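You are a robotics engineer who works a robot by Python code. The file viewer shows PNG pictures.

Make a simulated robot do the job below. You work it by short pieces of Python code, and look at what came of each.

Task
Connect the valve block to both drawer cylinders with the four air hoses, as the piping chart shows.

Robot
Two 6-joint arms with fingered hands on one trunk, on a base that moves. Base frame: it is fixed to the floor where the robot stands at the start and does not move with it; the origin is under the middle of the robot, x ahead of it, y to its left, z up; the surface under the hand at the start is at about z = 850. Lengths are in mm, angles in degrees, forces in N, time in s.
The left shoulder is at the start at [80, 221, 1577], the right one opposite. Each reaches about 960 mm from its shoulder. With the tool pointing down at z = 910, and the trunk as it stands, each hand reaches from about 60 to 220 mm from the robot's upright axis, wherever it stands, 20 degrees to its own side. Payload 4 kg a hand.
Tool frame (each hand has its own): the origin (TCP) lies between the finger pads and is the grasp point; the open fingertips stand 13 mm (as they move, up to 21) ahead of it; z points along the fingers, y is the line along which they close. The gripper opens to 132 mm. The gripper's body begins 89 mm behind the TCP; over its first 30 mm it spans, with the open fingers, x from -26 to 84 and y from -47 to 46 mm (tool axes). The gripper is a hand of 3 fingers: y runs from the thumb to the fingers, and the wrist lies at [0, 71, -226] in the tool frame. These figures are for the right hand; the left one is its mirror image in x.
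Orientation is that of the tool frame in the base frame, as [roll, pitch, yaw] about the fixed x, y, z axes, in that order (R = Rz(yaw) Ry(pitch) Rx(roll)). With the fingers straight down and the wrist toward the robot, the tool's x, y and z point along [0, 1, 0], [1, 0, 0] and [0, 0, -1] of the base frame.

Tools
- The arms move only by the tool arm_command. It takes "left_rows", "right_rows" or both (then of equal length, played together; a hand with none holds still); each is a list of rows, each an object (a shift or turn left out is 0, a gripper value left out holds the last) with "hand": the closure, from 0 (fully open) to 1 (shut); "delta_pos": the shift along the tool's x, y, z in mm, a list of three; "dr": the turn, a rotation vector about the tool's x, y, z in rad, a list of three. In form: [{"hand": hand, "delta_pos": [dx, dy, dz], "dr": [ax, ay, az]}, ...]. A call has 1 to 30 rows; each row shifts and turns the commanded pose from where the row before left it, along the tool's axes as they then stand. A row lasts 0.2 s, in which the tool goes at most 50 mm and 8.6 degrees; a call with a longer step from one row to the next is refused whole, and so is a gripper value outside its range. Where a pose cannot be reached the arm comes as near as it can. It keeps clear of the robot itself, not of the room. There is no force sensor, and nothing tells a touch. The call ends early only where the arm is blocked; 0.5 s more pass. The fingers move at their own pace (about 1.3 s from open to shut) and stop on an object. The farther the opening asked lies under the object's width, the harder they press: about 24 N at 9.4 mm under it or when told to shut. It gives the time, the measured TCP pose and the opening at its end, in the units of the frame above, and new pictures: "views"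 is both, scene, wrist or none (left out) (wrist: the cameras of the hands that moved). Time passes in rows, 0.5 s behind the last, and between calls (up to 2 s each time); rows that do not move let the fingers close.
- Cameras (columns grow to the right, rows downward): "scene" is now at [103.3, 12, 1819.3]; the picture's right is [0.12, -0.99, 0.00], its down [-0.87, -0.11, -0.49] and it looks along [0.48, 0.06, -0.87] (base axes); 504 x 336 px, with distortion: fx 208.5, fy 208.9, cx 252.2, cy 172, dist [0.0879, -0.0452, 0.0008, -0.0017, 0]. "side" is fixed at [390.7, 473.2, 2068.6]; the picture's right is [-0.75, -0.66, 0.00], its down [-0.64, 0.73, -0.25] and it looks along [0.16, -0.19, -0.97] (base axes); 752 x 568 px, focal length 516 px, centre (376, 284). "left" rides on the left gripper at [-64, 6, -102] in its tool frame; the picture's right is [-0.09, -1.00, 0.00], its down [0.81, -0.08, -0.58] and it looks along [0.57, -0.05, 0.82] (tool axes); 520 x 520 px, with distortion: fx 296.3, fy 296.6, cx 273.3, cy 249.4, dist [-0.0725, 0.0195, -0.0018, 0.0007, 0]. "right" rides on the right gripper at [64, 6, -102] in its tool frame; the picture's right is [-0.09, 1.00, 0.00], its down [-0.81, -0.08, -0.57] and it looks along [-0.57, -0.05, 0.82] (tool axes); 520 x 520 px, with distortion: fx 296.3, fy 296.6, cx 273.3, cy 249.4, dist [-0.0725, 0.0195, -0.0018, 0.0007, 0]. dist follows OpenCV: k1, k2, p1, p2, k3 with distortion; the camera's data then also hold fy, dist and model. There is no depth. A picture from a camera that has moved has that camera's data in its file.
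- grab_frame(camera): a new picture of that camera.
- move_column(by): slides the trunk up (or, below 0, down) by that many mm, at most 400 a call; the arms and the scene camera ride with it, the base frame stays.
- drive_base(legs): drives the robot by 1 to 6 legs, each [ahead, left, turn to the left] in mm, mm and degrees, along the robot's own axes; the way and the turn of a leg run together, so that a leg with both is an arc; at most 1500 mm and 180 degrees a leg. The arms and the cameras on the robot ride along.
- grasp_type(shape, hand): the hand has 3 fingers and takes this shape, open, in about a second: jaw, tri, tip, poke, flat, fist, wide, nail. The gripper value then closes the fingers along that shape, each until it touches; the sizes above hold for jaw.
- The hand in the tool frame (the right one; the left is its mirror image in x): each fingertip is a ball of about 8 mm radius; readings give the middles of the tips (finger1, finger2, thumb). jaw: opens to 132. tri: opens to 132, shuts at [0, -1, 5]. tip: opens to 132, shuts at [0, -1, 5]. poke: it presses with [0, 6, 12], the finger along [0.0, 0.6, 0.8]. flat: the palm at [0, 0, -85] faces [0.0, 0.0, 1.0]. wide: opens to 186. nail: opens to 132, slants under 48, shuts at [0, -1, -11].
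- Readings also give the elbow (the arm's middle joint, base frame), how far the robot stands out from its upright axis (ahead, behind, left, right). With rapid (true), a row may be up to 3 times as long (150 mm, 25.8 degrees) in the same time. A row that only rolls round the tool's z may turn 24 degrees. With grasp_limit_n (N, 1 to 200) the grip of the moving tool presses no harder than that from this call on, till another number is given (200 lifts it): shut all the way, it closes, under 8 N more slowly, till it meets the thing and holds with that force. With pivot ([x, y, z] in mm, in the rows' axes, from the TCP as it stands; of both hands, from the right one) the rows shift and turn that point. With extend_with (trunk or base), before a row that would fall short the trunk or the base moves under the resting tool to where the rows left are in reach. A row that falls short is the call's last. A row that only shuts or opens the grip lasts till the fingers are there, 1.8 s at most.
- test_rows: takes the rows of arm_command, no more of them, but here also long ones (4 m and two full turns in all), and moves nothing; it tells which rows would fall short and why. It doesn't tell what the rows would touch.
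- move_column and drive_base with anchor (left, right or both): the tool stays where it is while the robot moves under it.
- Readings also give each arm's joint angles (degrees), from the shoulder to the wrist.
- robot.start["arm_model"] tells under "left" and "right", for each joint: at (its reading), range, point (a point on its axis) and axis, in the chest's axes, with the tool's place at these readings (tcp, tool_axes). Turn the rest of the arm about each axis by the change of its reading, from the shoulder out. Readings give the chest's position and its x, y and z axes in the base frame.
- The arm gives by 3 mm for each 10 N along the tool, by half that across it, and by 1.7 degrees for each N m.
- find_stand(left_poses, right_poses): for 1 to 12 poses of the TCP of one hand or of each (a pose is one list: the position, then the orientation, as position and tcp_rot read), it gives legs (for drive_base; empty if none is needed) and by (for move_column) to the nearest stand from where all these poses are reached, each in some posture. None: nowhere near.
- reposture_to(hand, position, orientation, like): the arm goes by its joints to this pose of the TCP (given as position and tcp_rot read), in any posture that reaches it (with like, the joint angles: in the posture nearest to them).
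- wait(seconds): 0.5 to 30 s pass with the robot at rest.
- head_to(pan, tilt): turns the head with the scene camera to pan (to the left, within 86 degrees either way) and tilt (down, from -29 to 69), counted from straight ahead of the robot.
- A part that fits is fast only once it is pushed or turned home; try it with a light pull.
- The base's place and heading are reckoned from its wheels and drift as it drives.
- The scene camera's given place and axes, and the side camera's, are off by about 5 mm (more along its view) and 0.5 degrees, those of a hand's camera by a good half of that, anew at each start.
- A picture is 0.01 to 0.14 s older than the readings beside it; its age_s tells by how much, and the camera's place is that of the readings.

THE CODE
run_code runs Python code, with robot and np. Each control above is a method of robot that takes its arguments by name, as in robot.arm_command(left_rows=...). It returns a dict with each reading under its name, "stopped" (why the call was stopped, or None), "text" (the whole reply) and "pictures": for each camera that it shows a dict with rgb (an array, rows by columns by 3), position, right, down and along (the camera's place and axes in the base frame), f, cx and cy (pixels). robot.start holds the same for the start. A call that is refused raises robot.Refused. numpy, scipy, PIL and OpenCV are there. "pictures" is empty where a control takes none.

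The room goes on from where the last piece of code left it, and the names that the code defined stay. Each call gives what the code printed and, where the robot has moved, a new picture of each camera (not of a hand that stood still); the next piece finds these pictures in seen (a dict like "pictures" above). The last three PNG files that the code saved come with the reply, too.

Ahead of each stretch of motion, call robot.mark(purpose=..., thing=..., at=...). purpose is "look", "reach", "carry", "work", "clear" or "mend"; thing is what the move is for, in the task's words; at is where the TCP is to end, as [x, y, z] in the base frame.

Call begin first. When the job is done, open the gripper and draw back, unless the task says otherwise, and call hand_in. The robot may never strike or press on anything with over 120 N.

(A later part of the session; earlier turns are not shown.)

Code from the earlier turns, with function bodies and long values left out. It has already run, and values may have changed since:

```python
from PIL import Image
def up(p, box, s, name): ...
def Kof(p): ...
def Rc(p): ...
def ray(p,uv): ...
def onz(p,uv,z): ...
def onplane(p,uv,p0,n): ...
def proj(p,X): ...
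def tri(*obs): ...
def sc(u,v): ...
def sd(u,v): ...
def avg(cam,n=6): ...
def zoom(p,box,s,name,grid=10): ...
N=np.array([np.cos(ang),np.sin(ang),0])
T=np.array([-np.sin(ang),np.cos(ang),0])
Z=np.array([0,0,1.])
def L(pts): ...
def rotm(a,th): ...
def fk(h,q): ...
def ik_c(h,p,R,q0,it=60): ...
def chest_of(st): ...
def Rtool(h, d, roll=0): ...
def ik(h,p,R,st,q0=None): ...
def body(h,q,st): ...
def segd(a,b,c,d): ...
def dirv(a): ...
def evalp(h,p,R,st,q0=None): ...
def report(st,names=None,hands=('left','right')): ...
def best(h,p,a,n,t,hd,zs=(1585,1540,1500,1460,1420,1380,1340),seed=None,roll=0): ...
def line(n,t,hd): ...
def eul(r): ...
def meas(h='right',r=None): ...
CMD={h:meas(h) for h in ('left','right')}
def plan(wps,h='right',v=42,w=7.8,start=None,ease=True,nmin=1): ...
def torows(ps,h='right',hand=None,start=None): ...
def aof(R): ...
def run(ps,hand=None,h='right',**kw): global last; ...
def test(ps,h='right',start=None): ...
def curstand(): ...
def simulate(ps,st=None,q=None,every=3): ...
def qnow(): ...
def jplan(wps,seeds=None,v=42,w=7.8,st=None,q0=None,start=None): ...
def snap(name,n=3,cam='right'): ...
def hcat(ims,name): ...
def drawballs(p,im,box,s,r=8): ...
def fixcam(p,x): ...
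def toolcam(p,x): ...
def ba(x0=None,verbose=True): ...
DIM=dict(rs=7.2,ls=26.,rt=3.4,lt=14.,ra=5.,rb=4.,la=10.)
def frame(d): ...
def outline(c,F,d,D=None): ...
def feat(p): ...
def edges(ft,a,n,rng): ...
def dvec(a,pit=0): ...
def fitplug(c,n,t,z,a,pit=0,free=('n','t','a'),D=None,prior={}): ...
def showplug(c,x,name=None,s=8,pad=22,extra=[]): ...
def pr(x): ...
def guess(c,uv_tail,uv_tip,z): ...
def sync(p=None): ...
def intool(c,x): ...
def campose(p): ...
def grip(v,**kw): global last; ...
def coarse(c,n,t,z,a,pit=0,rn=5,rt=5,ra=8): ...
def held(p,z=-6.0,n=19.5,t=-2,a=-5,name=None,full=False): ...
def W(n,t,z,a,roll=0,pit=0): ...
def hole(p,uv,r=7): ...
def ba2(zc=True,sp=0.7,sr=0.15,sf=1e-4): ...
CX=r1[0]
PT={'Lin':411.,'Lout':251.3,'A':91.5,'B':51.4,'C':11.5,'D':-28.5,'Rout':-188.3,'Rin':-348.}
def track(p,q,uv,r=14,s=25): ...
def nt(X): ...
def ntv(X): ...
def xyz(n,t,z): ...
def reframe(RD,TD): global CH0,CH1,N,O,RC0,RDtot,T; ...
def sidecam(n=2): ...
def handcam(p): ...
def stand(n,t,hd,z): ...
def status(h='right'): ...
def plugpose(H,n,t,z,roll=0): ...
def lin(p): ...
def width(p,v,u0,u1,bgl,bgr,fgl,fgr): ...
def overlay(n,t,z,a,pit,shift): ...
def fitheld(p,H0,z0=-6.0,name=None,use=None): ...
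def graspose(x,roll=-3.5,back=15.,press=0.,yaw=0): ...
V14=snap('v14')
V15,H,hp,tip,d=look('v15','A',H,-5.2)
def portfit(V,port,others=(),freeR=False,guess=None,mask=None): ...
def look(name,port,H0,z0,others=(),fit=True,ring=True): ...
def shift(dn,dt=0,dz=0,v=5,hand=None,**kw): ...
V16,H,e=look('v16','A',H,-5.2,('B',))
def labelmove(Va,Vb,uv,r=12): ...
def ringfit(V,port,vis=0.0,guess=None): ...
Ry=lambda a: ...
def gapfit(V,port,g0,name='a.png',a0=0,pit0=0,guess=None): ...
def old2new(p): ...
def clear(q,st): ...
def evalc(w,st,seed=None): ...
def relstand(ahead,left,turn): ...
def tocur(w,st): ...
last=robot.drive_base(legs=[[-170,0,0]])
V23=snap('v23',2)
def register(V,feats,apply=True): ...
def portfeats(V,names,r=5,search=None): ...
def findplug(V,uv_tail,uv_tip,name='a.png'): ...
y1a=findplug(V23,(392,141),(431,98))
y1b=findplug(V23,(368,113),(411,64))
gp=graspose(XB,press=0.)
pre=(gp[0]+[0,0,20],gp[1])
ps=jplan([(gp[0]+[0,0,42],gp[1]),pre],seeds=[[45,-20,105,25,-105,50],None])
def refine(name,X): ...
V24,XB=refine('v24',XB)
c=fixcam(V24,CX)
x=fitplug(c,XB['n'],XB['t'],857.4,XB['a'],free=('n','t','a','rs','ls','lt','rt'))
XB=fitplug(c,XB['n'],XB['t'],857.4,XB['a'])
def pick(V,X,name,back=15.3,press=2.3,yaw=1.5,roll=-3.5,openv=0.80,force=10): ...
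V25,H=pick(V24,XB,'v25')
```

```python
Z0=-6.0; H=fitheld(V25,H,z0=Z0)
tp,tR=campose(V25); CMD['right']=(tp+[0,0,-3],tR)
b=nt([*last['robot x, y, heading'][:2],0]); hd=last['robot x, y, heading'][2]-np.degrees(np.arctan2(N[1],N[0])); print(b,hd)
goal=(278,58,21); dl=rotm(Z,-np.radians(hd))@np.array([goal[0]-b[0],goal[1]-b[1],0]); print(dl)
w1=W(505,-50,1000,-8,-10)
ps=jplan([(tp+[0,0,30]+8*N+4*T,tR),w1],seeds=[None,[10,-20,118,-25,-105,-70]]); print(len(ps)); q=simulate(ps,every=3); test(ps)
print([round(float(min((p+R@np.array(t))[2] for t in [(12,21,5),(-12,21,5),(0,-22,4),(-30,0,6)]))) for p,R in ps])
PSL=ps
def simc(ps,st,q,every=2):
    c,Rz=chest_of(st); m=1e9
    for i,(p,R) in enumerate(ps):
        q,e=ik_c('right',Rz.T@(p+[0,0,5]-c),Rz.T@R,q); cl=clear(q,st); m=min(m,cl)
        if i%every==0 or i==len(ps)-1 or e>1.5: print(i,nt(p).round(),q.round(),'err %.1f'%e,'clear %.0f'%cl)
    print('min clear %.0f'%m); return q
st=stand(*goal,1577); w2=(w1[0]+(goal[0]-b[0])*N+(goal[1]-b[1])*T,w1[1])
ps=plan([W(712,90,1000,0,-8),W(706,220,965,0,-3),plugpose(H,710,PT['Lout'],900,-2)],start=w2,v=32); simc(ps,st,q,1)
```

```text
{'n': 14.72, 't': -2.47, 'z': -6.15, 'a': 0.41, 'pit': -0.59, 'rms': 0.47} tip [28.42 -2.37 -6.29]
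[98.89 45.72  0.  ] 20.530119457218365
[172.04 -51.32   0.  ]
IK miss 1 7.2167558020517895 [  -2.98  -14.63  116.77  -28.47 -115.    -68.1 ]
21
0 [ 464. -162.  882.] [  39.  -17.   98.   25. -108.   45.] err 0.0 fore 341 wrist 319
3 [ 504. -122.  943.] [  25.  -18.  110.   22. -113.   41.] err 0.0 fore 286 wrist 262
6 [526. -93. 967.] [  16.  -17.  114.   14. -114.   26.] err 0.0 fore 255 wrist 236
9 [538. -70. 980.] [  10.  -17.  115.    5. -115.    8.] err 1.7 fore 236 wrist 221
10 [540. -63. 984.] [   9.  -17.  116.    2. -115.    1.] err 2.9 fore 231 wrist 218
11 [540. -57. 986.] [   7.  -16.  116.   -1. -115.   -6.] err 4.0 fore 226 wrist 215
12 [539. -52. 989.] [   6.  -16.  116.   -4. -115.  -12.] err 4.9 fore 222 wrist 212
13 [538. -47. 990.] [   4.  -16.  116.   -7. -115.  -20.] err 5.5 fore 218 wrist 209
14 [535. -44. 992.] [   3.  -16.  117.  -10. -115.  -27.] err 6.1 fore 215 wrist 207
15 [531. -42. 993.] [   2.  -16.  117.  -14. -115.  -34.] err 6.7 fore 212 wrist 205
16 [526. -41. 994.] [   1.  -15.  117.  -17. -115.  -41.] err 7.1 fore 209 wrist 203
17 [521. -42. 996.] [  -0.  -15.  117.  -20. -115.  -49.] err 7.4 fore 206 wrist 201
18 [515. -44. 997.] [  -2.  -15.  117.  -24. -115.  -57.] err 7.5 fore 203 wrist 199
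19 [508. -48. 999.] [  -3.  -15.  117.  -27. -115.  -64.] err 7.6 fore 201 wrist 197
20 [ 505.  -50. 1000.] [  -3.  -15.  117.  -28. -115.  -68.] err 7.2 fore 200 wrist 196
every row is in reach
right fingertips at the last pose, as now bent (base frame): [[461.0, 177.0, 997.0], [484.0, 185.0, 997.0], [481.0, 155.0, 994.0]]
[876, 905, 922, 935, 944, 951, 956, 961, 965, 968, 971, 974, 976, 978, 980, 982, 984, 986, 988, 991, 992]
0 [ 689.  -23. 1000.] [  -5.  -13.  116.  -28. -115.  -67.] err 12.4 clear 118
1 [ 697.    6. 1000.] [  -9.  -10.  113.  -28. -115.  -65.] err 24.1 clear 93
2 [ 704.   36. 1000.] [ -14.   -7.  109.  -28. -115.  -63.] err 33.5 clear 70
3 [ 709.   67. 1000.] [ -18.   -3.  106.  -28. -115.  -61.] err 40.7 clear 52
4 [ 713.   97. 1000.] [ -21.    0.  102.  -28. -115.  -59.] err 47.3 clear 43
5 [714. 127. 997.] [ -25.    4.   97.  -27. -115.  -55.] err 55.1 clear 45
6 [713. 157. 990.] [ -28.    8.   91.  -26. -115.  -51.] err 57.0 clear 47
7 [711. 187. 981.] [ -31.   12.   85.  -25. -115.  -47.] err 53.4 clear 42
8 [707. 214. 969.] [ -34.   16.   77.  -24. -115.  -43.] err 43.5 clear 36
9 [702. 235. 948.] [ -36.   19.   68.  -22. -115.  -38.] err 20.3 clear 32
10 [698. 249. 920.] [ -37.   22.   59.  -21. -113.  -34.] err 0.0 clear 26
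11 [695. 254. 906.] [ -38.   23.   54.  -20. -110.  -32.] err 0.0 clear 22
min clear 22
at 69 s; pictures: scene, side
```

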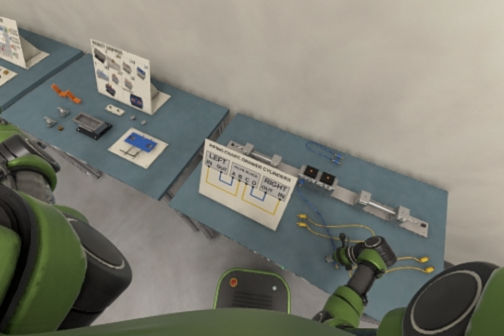

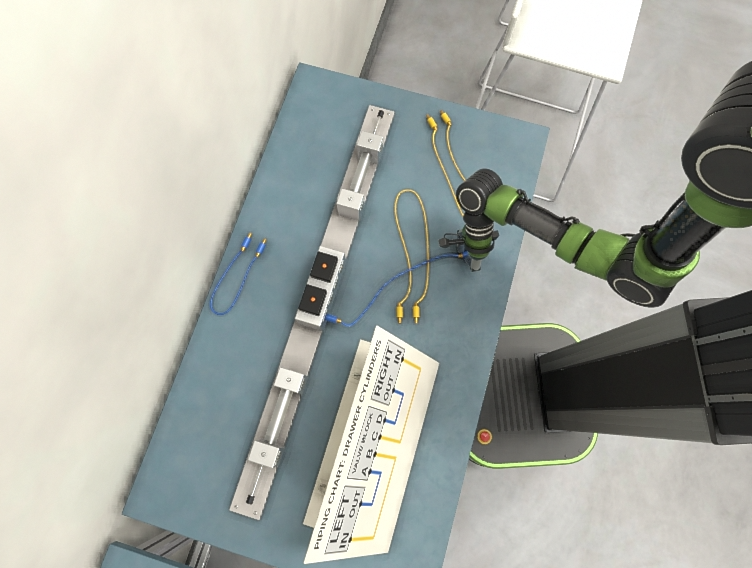

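```python
w1=W(510,-55,990,-4,-16)
ps=jplan([(tp+[0,0,30]+8*N+4*T,tR),w1],seeds=[None,[10,-20,118,-25,-105,-70]]); print(len(ps)); q=simulate(ps,every=5); test(ps); PSL=ps
w2=(w1[0]+(goal[0]-b[0])*N+(goal[1]-b[1])*T,w1[1])
ps=plan([W(712,90,985,2,-24),W(708,215,950,2,-16),plugpose(H,710,PT['Lout'],900,-2)],start=w2,v=32); simc(ps,st,q,1)
```

```text
22
0 [ 463. -162.  882.] [  39.  -17.   98.   25. -108.   45.] err 0.0 fore 341 wrist 319
5 [ 537. -102.  961.] [  20.  -17.  112.   19. -109.   31.] err 0.0 fore 269 wrist 244
10 [559. -61. 984.] [  12.  -17.  115.    6. -109.    1.] err 0.0 fore 241 wrist 223
15 [548. -39. 990.] [   7.  -17.  116.   -8. -109.  -34.] err 0.0 fore 226 wrist 216
20 [514. -52. 990.] [   3.  -16.  117.  -22. -109.  -71.] err 0.0 fore 216 wrist 212
21 [510. -55. 990.] [   3.  -16.  117.  -24. -109.  -74.] err 0.0 fore 215 wrist 212
every row is in reach
right fingertips at the last pose, as now bent (base frame): [[467.0, 174.0, 988.0], [490.0, 183.0, 988.0], [488.0, 154.0, 982.0]]
0 [693. -28. 990.] [   1.  -15.  116.  -23. -109.  -73.] err 0.0 clear 141
1 [699.   1. 989.] [  -2.  -13.  114.  -21. -109.  -70.] err 0.0 clear 119
2 [705.  30. 988.] [  -6.  -11.  112.  -19. -109.  -68.] err 0.0 clear 98
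3 [709.  59. 987.] [  -9.   -9.  110.  -17. -109.  -65.] err 0.0 clear 78
4 [712.  89. 985.] [ -12.   -7.  107.  -15. -108.  -63.] err 0.0 clear 61
5 [714. 119. 982.] [ -16.   -3.  103.  -15. -110.  -59.] err 0.0 clear 44
6 [714. 148. 975.] [ -21.    0.   98.  -16. -111.  -54.] err 0.0 clear 41
7 [713. 176. 967.] [ -25.    4.   93.  -16. -111.  -50.] err 0.0 clear 43
8 [710. 204. 956.] [ -28.    7.   87.  -17. -111.  -46.] err 0.0 clear 34
9 [705. 227. 941.] [ -32.   13.   77.  -18. -112.  -41.] err 0.0 clear 24
10 [699. 246. 918.] [ -36.   19.   63.  -20. -111.  -35.] err 0.1 clear 22
11 [695. 254. 906.] [ -38.   23.   54.  -20. -110.  -32.] err 0.0 clear 22
min clear 22
at 69 s; pictures: scene, side
```

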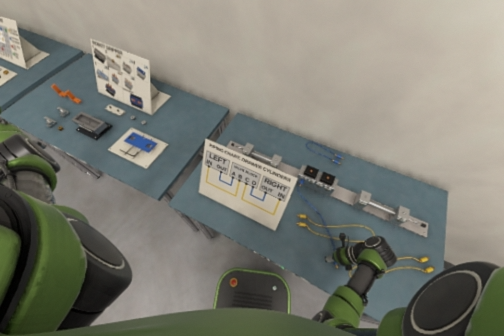

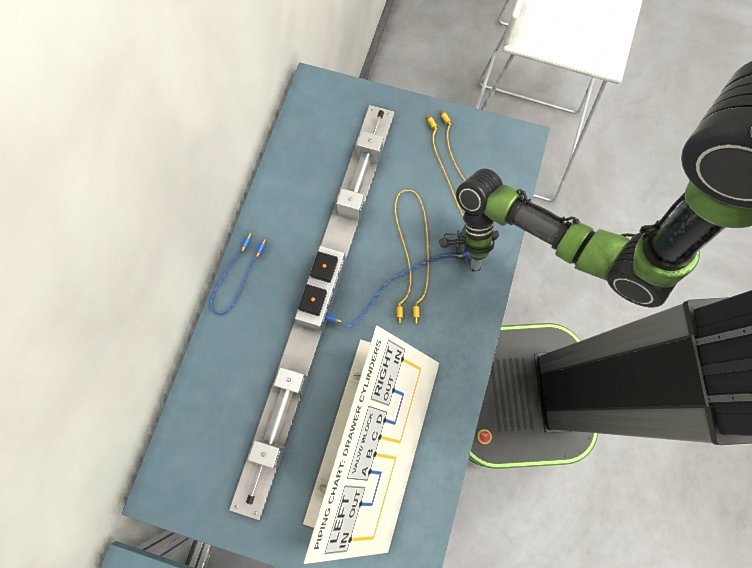

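```python
robot.mark(purpose='carry',thing='blue air hose, second plug to the left cylinder OUT port',at=[float(v) for v in plugpose(H,724,PT['Lout'],900,-2)[0]])
run(PSL)
last=robot.drive_base(legs=[[172,-51,0.4]]); print(last['stopped'],last['robot x, y, heading'])
V26=snap('v26',3); CMD['right']=campose(V26); status()
H=fitheld(V26,H,z0=Z0,name='a.png')
```

```text
t 73.7 stopped None | nt [512.26 -54.18 990.1 ] a -4.4 | meas-cmd [2.26 0.82 0.1 ] rot [ 0.2  -0.1   0.36] | w 11.3
  tips [[12.0, 10.9, 5.5], [-12.1, 11.6, 5.1], [0.1, -15.0, 3.1]] q [3.4, -16.5, 0.0, 116.1, -23.6, -107.3, -74.2] chest [65.0, 87.3, 1576.5]
None [219.3, 172.4, 46.2]
t 76.2 stopped None | nt [690.89 -38.1  989.8 ] a -4.0 | meas-cmd [0.96 0.24 0.89] rot [ 0.04 -0.12  0.07] | w 11.3
  tips [[12.1, 10.3, 5.2], [-12.1, 11.6, 5.1], [0.1, -15.0, 3.1]] q [3.4, -16.6, 0.0, 116.1, -23.6, -107.4, -74.1] chest [218.9, 174.9, 1577.0]
{'n': 14.42, 't': -2.01, 'z': -6.17, 'a': 0.76, 'pit': -0.69, 'rms': 0.25} tip [28.12 -1.83 -6.34]
at 76 s; pictures: scene, right, left, side, a.png
```

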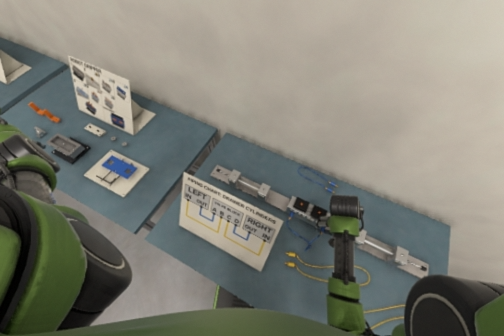

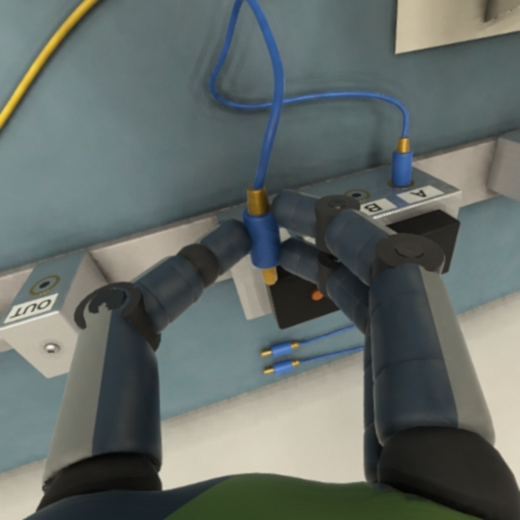

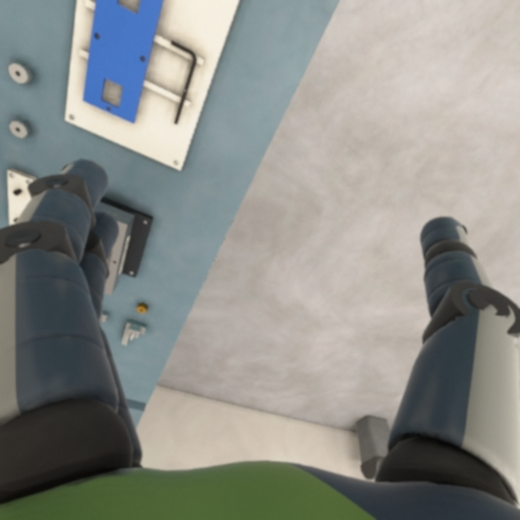

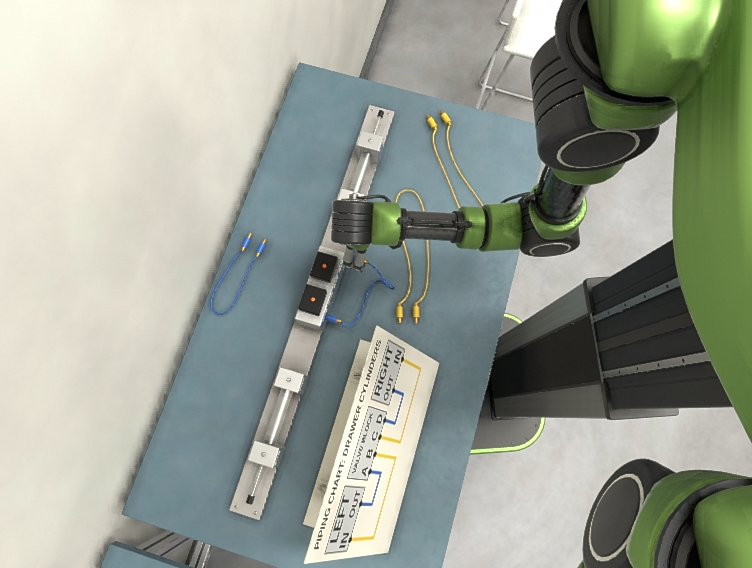

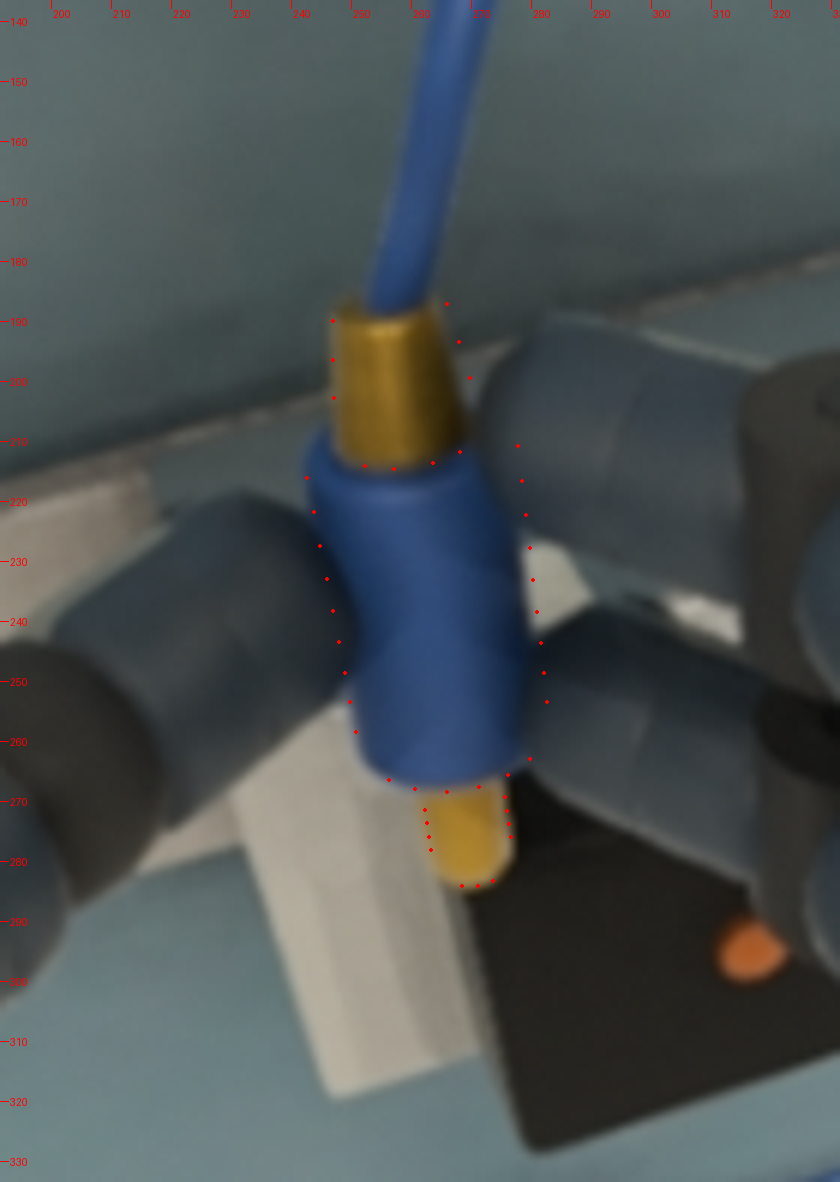

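```python
register(V26,portfeats(V26,['B','Rout'],5,{'B':(356.5,196),'Rout':(45,286)})+[((395.3,55),(644,113,853))])
print(nt([*last['robot x, y, heading'][:2],0]),last['robot x, y, heading'][2]-np.degrees(np.arctan2(N[1],N[0])))
pre=plugpose(H,708,PT['Lout'],900,-2)
ps=plan([W(706,90,985,1,-24),W(697,218,955,0,-15),pre],v=32); simc(ps,curstand(),qnow(),1); test(ps)
print([nt(p+R@np.array([-28.1,-1.8,6.3])).round().tolist() for p,R in ps])
```

```text
rot -0.16 shift [ 1.46 -1.38  0.  ] res [ 0.17  0.7   0.45 -0.87 -0.62  0.17]
[274.76  64.09   0.  ] 20.785918315338847
0 [692. -23. 989.] [   1.  -15.  115.  -23. -109.  -73.] err 0.0 clear 135
1 [697.   6. 988.] [  -2.  -13.  114.  -21. -109.  -70.] err 0.0 clear 113
2 [701.  35. 988.] [  -6.  -11.  112.  -18. -109.  -67.] err 0.0 clear 92
3 [704.  64. 986.] [  -9.   -9.  110.  -16. -109.  -65.] err 0.0 clear 72
4 [706.  94. 985.] [ -12.   -7.  107.  -15. -109.  -62.] err 0.0 clear 53
5 [706. 123. 982.] [ -17.   -4.  104.  -15. -111.  -57.] err 0.0 clear 34
6 [704. 152. 977.] [ -22.   -1.   99.  -16. -112.  -52.] err 0.0 clear 30
7 [701. 180. 970.] [ -26.    3.   94.  -16. -113.  -48.] err 0.0 clear 31
8 [698. 208. 960.] [ -29.    7.   88.  -17. -113.  -44.] err 0.0 clear 21
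9 [696. 231. 944.] [ -33.   12.   78.  -18. -114.  -40.] err 0.0 clear 19
10 [694. 247. 919.] [ -36.   19.   64.  -20. -112.  -35.] err 0.1 clear 23
11 [694. 253. 906.] [ -37.   23.   55.  -20. -111.  -32.] err 0.0 clear 20
min clear 19
every row is in reach
right fingertips at the last pose, as now bent (base frame): [[503.0, 528.0, 902.0], [525.0, 539.0, 902.0], [524.0, 510.0, 903.0]]
[[720.0, -24.0, 982.0], [725.0, 5.0, 982.0], [729.0, 35.0, 981.0], [732.0, 65.0, 980.0], [734.0, 95.0, 978.0], [734.0, 124.0, 975.0], [732.0, 152.0, 970.0], [729.0, 180.0, 963.0], [726.0, 208.0, 954.0], [724.0, 230.0, 937.0], [722.0, 245.0, 913.0], [722.0, 251.0, 900.0]]
at 76 s; pictures: scene, side
```

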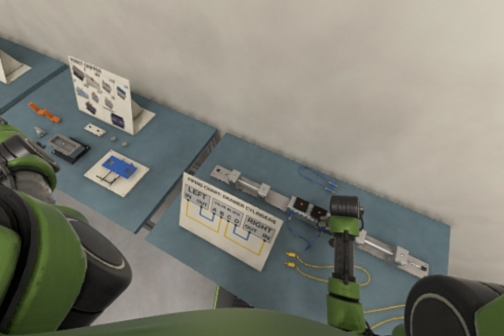

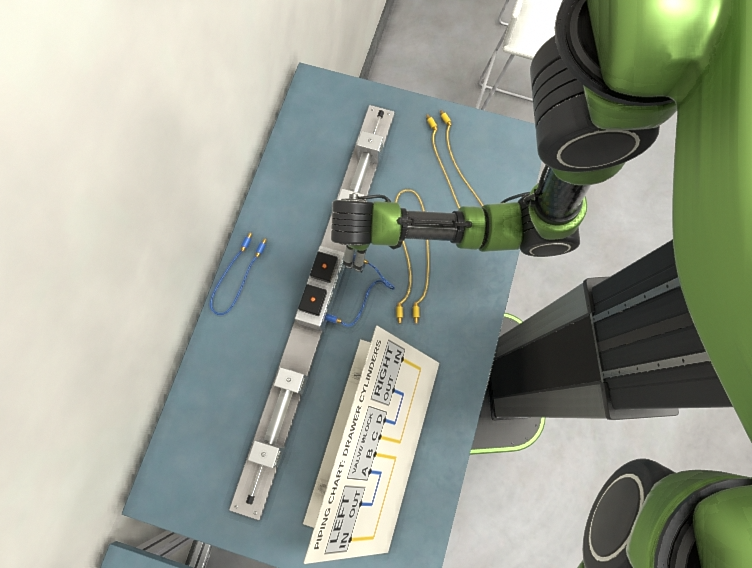

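```python
pre=plugpose(H,708.5,PT['Lout'],900,-4)
ps=plan([W(707,90,985,1,-25),W(698,218,955,0,-18),pre],v=30); simc(ps,curstand(),qnow(),4)
run(ps)
V27,H,e=look('v27','Lout',H,Z0)
```

```text
0 [692. -23. 989.] [   1.  -15.  115.  -23. -109.  -73.] err 0.0 clear 136
4 [707.  94. 985.] [ -11.   -7.  107.  -14. -108.  -62.] err 0.0 clear 55
8 [699. 207. 960.] [ -28.    6.   90.  -15. -111.  -44.] err 0.0 clear 23
11 [694. 253. 906.] [ -37.   21.   58.  -20. -110.  -33.] err 0.0 clear 20
min clear 17
t 79.8 stopped None | nt [696.19 254.57 906.6 ] a -1.0 | meas-cmd [2.15 1.49 0.46] rot [-0.19  0.02  0.21] | w 11.3
  tips [[12.1, 10.3, 5.2], [-12.1, 11.6, 5.1], [0.1, -15.0, 3.1]] q [-36.8, 20.7, 0.0, 58.7, -19.3, -109.5, -32.5] chest [219.5, 176.1, 1576.8]
{'n': 14.51, 't': -2.38, 'z': -6.22, 'a': 0.06, 'pit': -0.87, 'rms': 0.26} tip [28.21 -2.37 -6.43]
tcp [696.91 255.13 906.44] hole [730.61 252.44 898.91] tip [725.17 252.77 900.24] dir deg [-0.83 -0.08] tip-hole [-5.43  0.33  1.33]
at 80 s; pictures: scene, right, side, a.png
```

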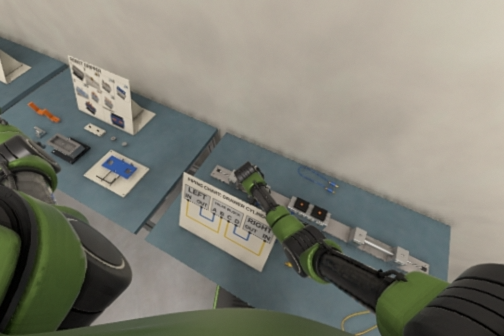

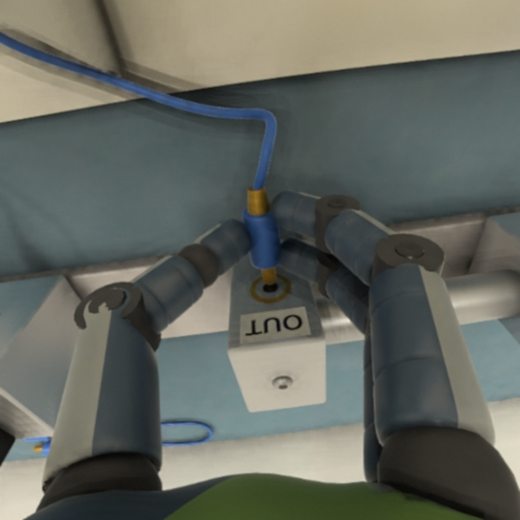

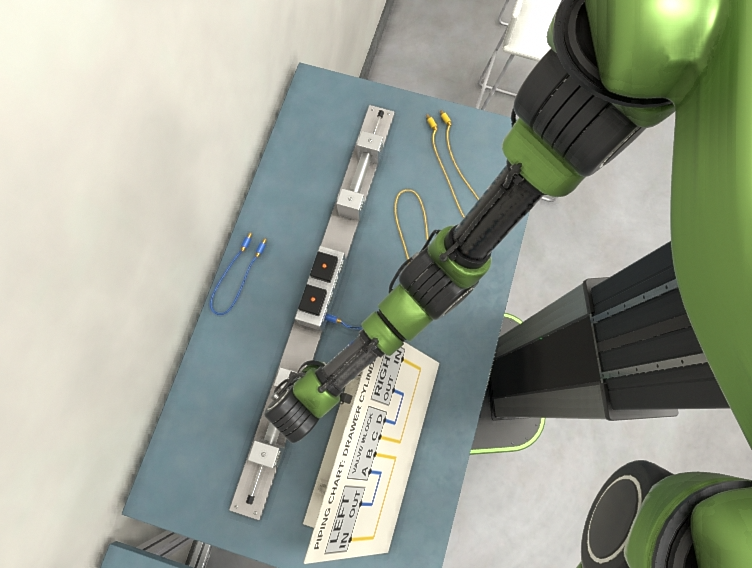

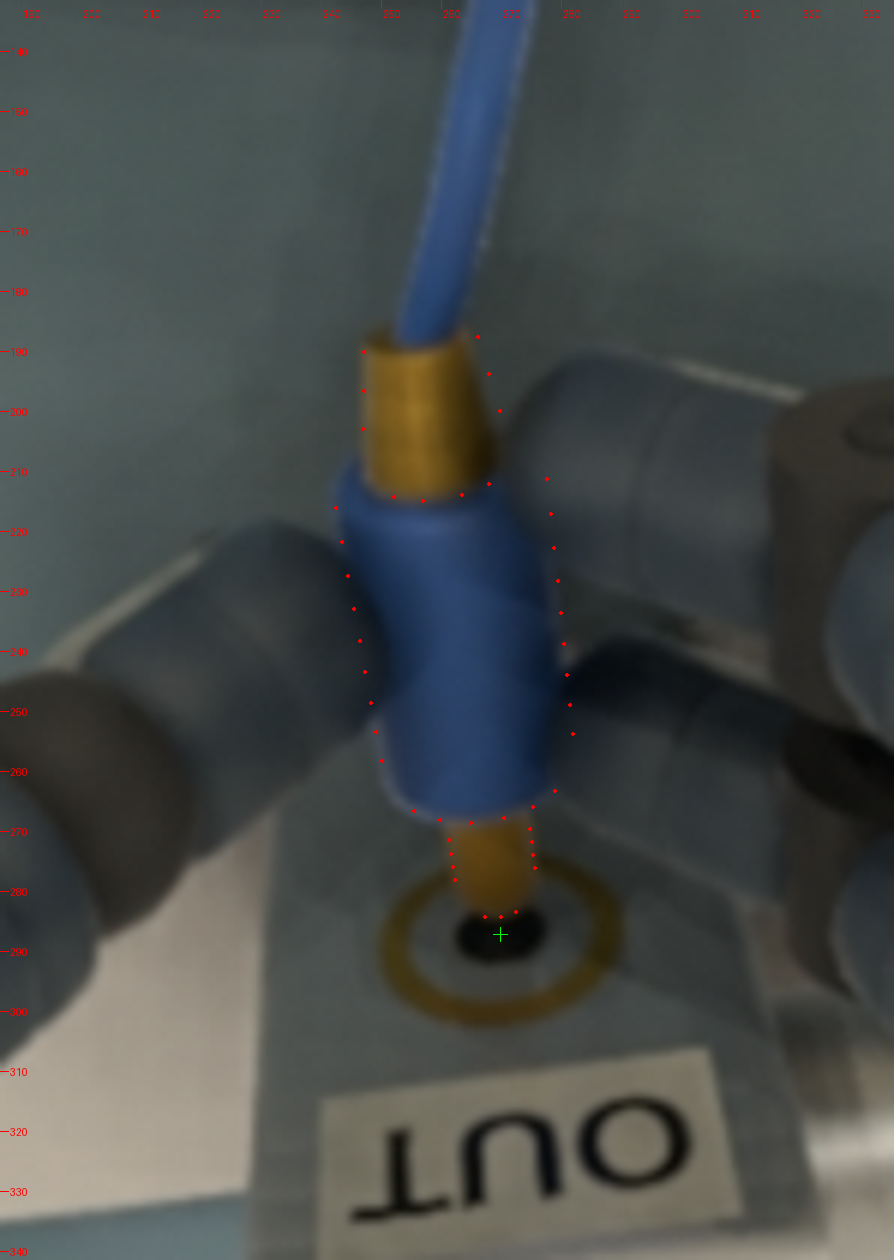

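```python
def enter(e,H,port,name,what,kz=0.8,extra=0.8):
    p,R=CMD['right']; tot=-e[0]+(H['n']+DIM['lt']-21.0)+extra; lat=-e[1]*T-kz*e[2]*Z; a=max(0.,-e[0]-2.5)
    robot.mark(purpose='work',thing=what,at=[float(v) for v in p+lat+(tot+6.5)*N])
    steps=[a] if a<5 else [a/2,a]; ps=[(p+lat*(i+1)/len(steps)+s*N,R) for i,s in enumerate(steps)]
    n=int(np.ceil((tot-a)/3.3)); ps+=[(p+lat+(a+(tot-a)*(i+1)/n)*N,R) for i in range(n)]
    run(ps); V=snap(name); gx,P=gapfit(V,port,7); return V,gx
V28,gx=enter(e,H,'Lout','v28','push the blue hose plug into the left cylinder OUT port')
```

```text
t 81.3 stopped None | nt [709.88 254.04 905.6 ] a -1.0 | meas-cmd [2.4  1.29 0.52] rot [-0.19  0.02  0.21] | w 1.4
  tips [[11.7, 4.7, 4.0], [-11.9, 5.0, 3.8], [0.5, -8.0, 2.8]] q [-35.5, 22.0, 0.0, 56.3, -19.8, -108.1, -33.4] chest [219.8, 176.3, 1576.8]
gap -0.78 yaw 0.1 pitch 0.4 port [731.5 253.8 899.9] | port in tool [-20.21  -1.59   5.12] F in tool [-20.99  -1.58   5.12]
at 81 s; pictures: scene, right, side, a.png
```

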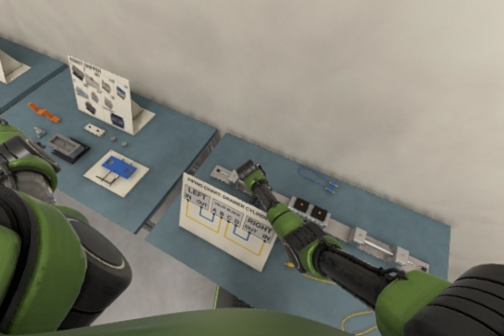

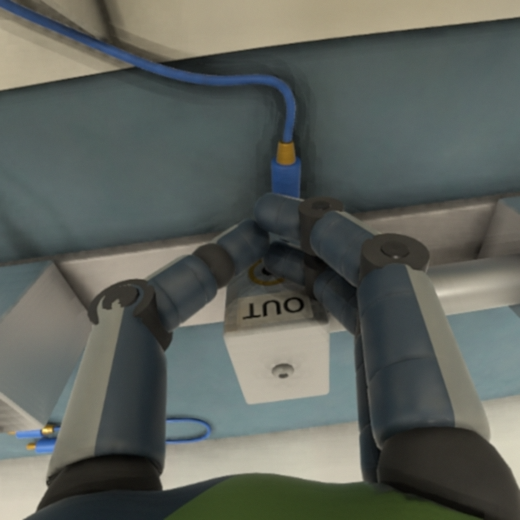

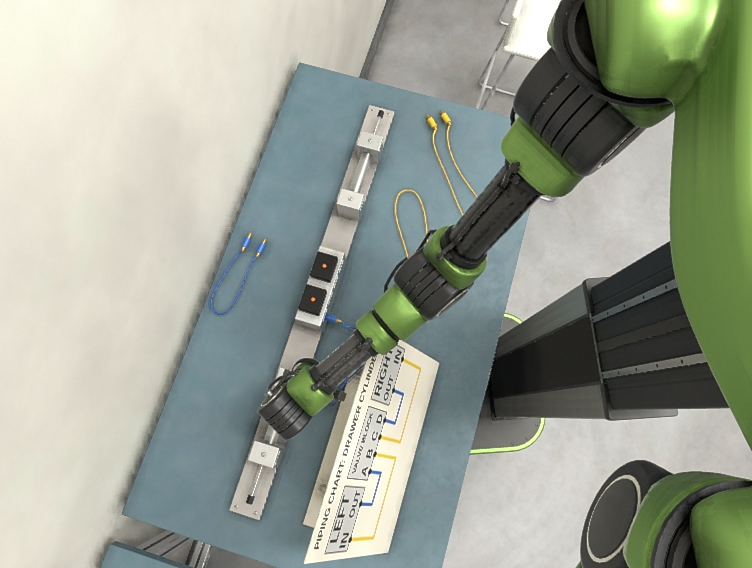

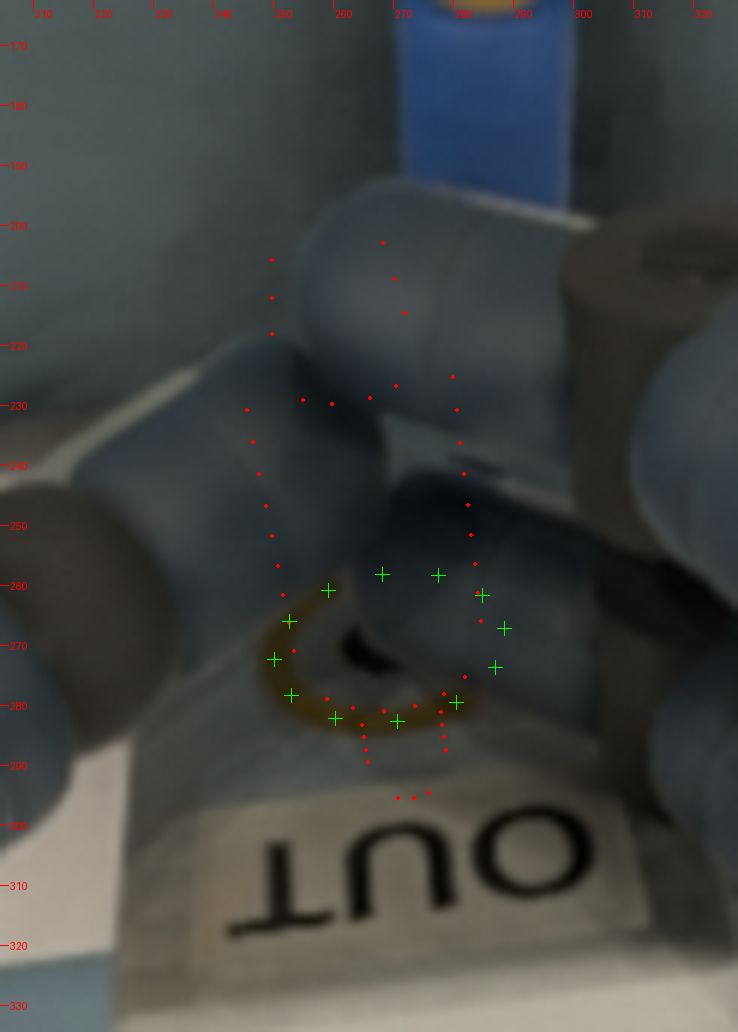

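```python
c=fixcam(V28,CX); a,b=nt(onz(c,(287.7,141),857.4)),nt(onz(c,(285,190),857.4)); ang_=np.degrees(np.arctan2(b[1]-a[1],b[0]-a[0])); F=a+ntv(dirv(ang_))*36.2
XF=fitplug(c,F[0],F[1],857.4,ang_); pr(XF); showplug(c,XF,'a.png',6,30)
w=graspose(XF)
for hd in (21,35,48):
  for n in (275,295):
    if n-62*np.cos(np.radians(hd))+110*np.sin(np.radians(hd))>300: continue
    row=[]
    for t in (60,20,-20,-60,-100,-140):
        o=[]
        for zc in (1586,1550,1510,1470,1430):
            cl,q=evalc(w,stand(n,t,hd,zc),[-45,30,40,-20,-100,-30])
            if cl is not None and q[2]>12: o.append((round(cl),zc,int(q[2])))
        row.append((t,max(o) if o else None))
    print(hd,n,row)
print('here',evalc(w,curstand(),qnow()))
```

```text
{'n': 721.6, 't': 267.25, 'z': 857.4, 'a': -4.62, 'pit': 0.0, 'rs': 7.4, 'ls': 26.2, 'rt': 3.25, 'lt': 13.7, 'ra': 5.0, 'rb': 3.7, 'la': 10.0, 'rms': 0.15}
21 275 [(60, (35, 1586, 19)), (20, (-10, 1510, 41)), (-20, (-14, 1470, 37)), (-60, (-8, 1430, 27)), (-100, None), (-140, None)]
21 295 [(60, (33, 1586, 30)), (20, (26, 1550, 28)), (-20, (24, 1510, 22)), (-60, (-19, 1430, 34)), (-100, None), (-140, None)]
35 275 [(60, (5, 1586, 51)), (20, (25, 1586, 37)), (-20, (17, 1550, 35)), (-60, (11, 1510, 32)), (-100, (18, 1470, 21)), (-140, None)]
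here (np.float64(28.536469092531462), array([-36.17,  32.72,  30.88, -16.55, -96.59, -25.48]))
at 81 s; pictures: a.png
```

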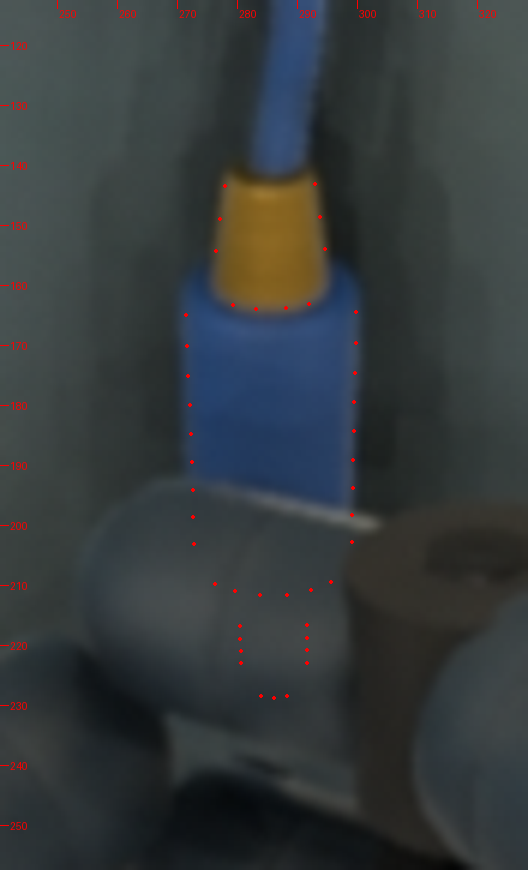

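```python
CMD['right']=campose(V28)
w=graspose(dict(XF,n=XF['n']-4)); pre=(w[0]+[0,0,24],w[1])
ps=plan([(pre[0]+[0,0,10],pre[1]),pre],v=9,w=3); simc(ps,curstand(),qnow(),2)
robot.mark(purpose='mend',thing='blue air hose: pick up the dropped plug below the left OUT port',at=[float(v) for v in w[0]])
run(ps,hand=0.80)
V29,XF=refine('v29',XF)
Image.fromarray(V29['rgb'][150:400,130:430]).resize((1200,1000),Image.BICUBIC).save('b.png')
```

```text
0 [709. 258. 905.] [ -36.   24.   54.  -20. -108.  -33.] err 0.0 clear 23
2 [703. 269. 898.] [ -37.   27.   48.  -17. -107.  -29.] err 0.0 clear 26
4 [703. 269. 887.] [ -37.   28.   44.  -17. -104.  -28.] err 0.1 clear 25
min clear 23
t 82.7 stopped None | nt [700.95 266.7  889.5 ] a -4.6 | meas-cmd [-1.74 -2.28  2.26] rot [ 0.2  0.  -0. ] | w 25.5
  tips [[11.7, 21.2, 5.1], [-12.7, 21.1, 4.8], [0.2, -22.2, 4.4]] q [-36.8, 26.3, 0.0, 46.4, -16.7, -105.2, -27.3] chest [219.7, 176.0, 1576.9]
{'n': 718.72, 't': 266.88, 'z': 857.5, 'a': -3.88, 'pit': 0.0, 'rs': 7.4, 'ls': 26.2, 'rt': 3.25, 'lt': 13.7, 'ra': 5.0, 'rb': 3.7, 'la': 10.0, 'rms': 0.46}
in tool (array([-18.32,  -1.89,  30.25]), array([-1.  ,  0.01,  0.  ])) tcp [700.44 268.45 887.79]
z by size 855.6
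at 83 s; pictures: scene, right, side, a.png, b.png
```

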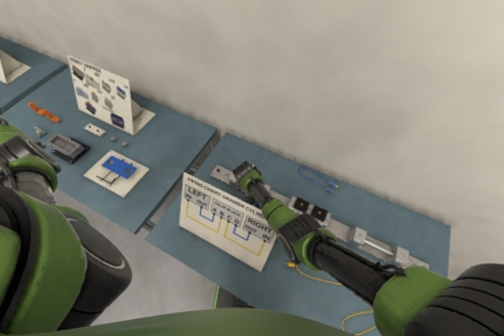

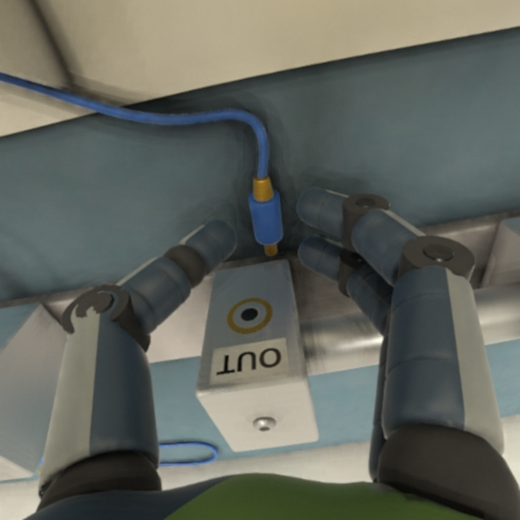

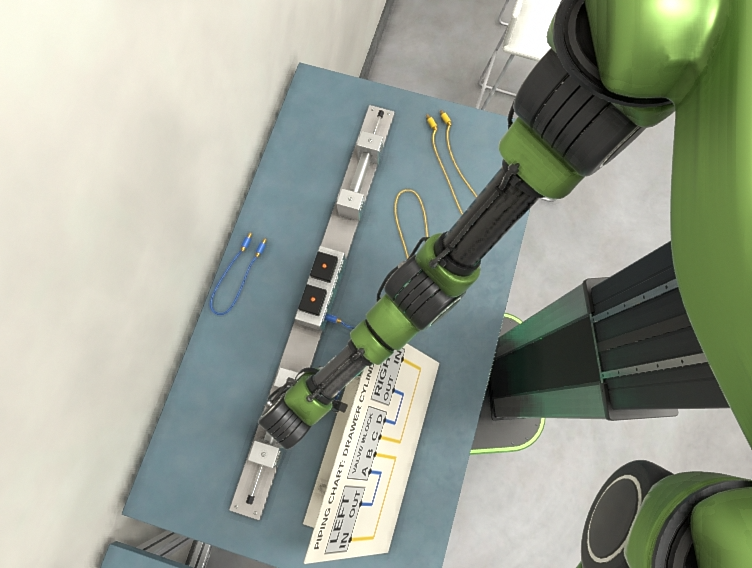

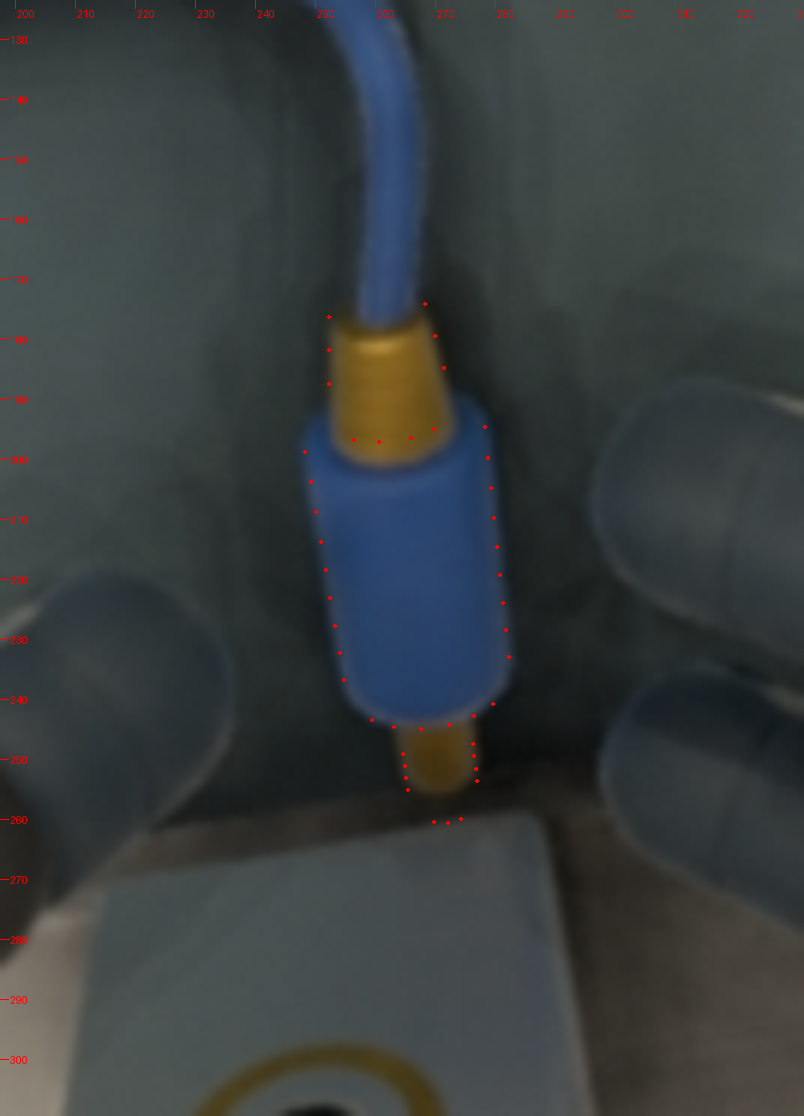

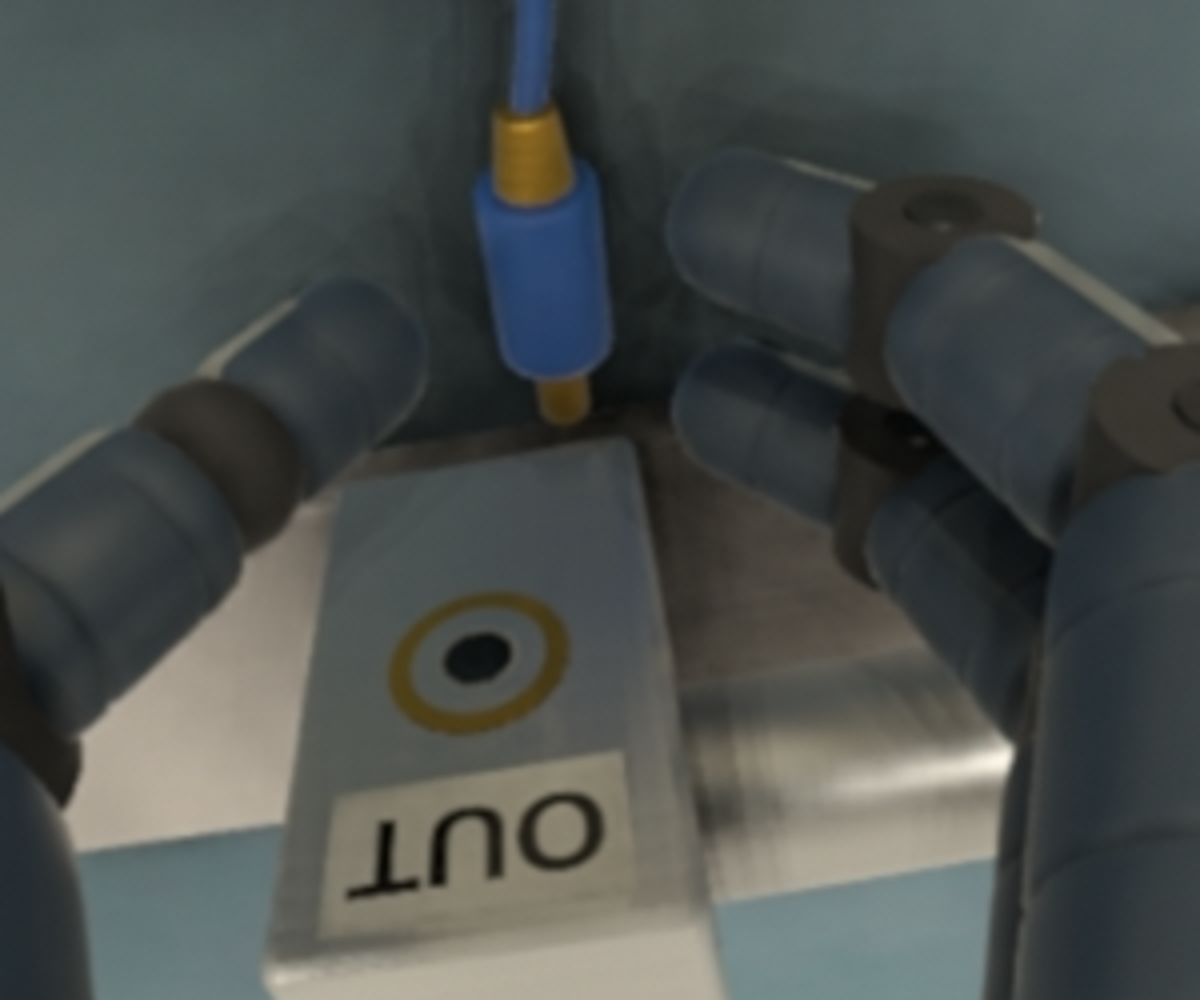

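```python
c=fixcam(V29,CX); b=None
for pit in (-6,-10,-14,-18):
    x=fitplug(c,719.5,266.9,857.3,-3.9,pit,free=('n','t','a','pit')); pr(x)
    if b is None or x['rms']<b['rms']: b=x
XF=b; showplug(c,XF,'a.png',6,30)
print('plate bottom',nt(onz(c,(250,258),850)),nt(onz(c,(285,251),850)),'plate top',nt(onplane(c,(250,264.5),xyz(731,0,0),N)))
P,_=portfit(V29,'Lout'); print('port',nt(P))
hcat([zoom(V16,(240,255,300,310),10,None),zoom(V27,(240,255,300,310),10,None)],'b.png')
for nm,V in (('v14',V14),('v15',V15),('v16',V16),('v25',V25),('v26',V26),('v27',V27)):
    cc=handcam(V); h0=fitheld(V,dict(n=15,t=-1 if nm<'v2' else -2.2,a=-2 if nm<'v2' else 0.3,pit=0),z0=-5.2); 
```

```text
{'n': 717.34, 't': 266.96, 'z': 857.3, 'a': -4.31, 'pit': -10.14, 'rs': 7.4, 'ls': 26.2, 'rt': 3.25, 'lt': 13.7, 'ra': 5.0, 'rb': 3.7, 'la': 10.0, 'rms': 0.3}
{'n': 717.34, 't': 266.96, 'z': 857.3, 'a': -4.31, 'pit': -10.15, 'rs': 7.4, 'ls': 26.2, 'rt': 3.25, 'lt': 13.7, 'ra': 5.0, 'rb': 3.7, 'la': 10.0, 'rms': 0.3}
{'n': 717.34, 't': 266.97, 'z': 857.3, 'a': -4.31, 'pit': -10.18, 'rs': 7.4, 'ls': 26.2, 'rt': 3.25, 'lt': 13.7, 'ra': 5.0, 'rb': 3.7, 'la': 10.0, 'rms': 0.3}
{'n': 717.34, 't': 266.97, 'z': 857.3, 'a': -4.31, 'pit': -10.17, 'rs': 7.4, 'ls': 26.2, 'rt': 3.25, 'lt': 13.7, 'ra': 5.0, 'rb': 3.7, 'la': 10.0, 'rms': 0.3}
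plate bottom [735.19 252.7  850.  ] [734.65 273.84 850.  ] plate top [731.   253.71 861.88]
port [730.81 253.51 898.64]
{'n': 15.48, 't': -0.23, 'z': -4.91, 'a': -2.24, 'pit': 1.09, 'rms': 0.46} tip [29.17 -0.77 -4.65]
{'n': 15.03, 't': -0.85, 'z': -5.21, 'a': -2.24, 'pit': -0.03, 'rms': 0.3} tip [28.72 -1.39 -5.21]
{'n': 15.09, 't': -0.79, 'z': -5.04, 'a': -2.15, 'pit': 0.63, 'rms': 0.31} tip [28.78 -1.3  -4.89]
{'n': 14.15, 't': -2.34, 'z': -5.53, 'a': 0.4, 'pit': -1.32, 'rms': 0.48} tip [27.84 -2.25 -5.84]
{'n': 13.86, 't': -1.93, 'z': -5.48, 'a': 0.61, 'pit': -1.15, 'rms': 0.26} tip [27.55 -1.79 -5.76]
{'n': 13.96, 't': -2.3, 'z': -5.53, 'a': -0.09, 'pit': -1.37, 'rms': 0.26} tip [27.65 -2.32 -5.86]
at 83 s; pictures: a.png, b.png
```

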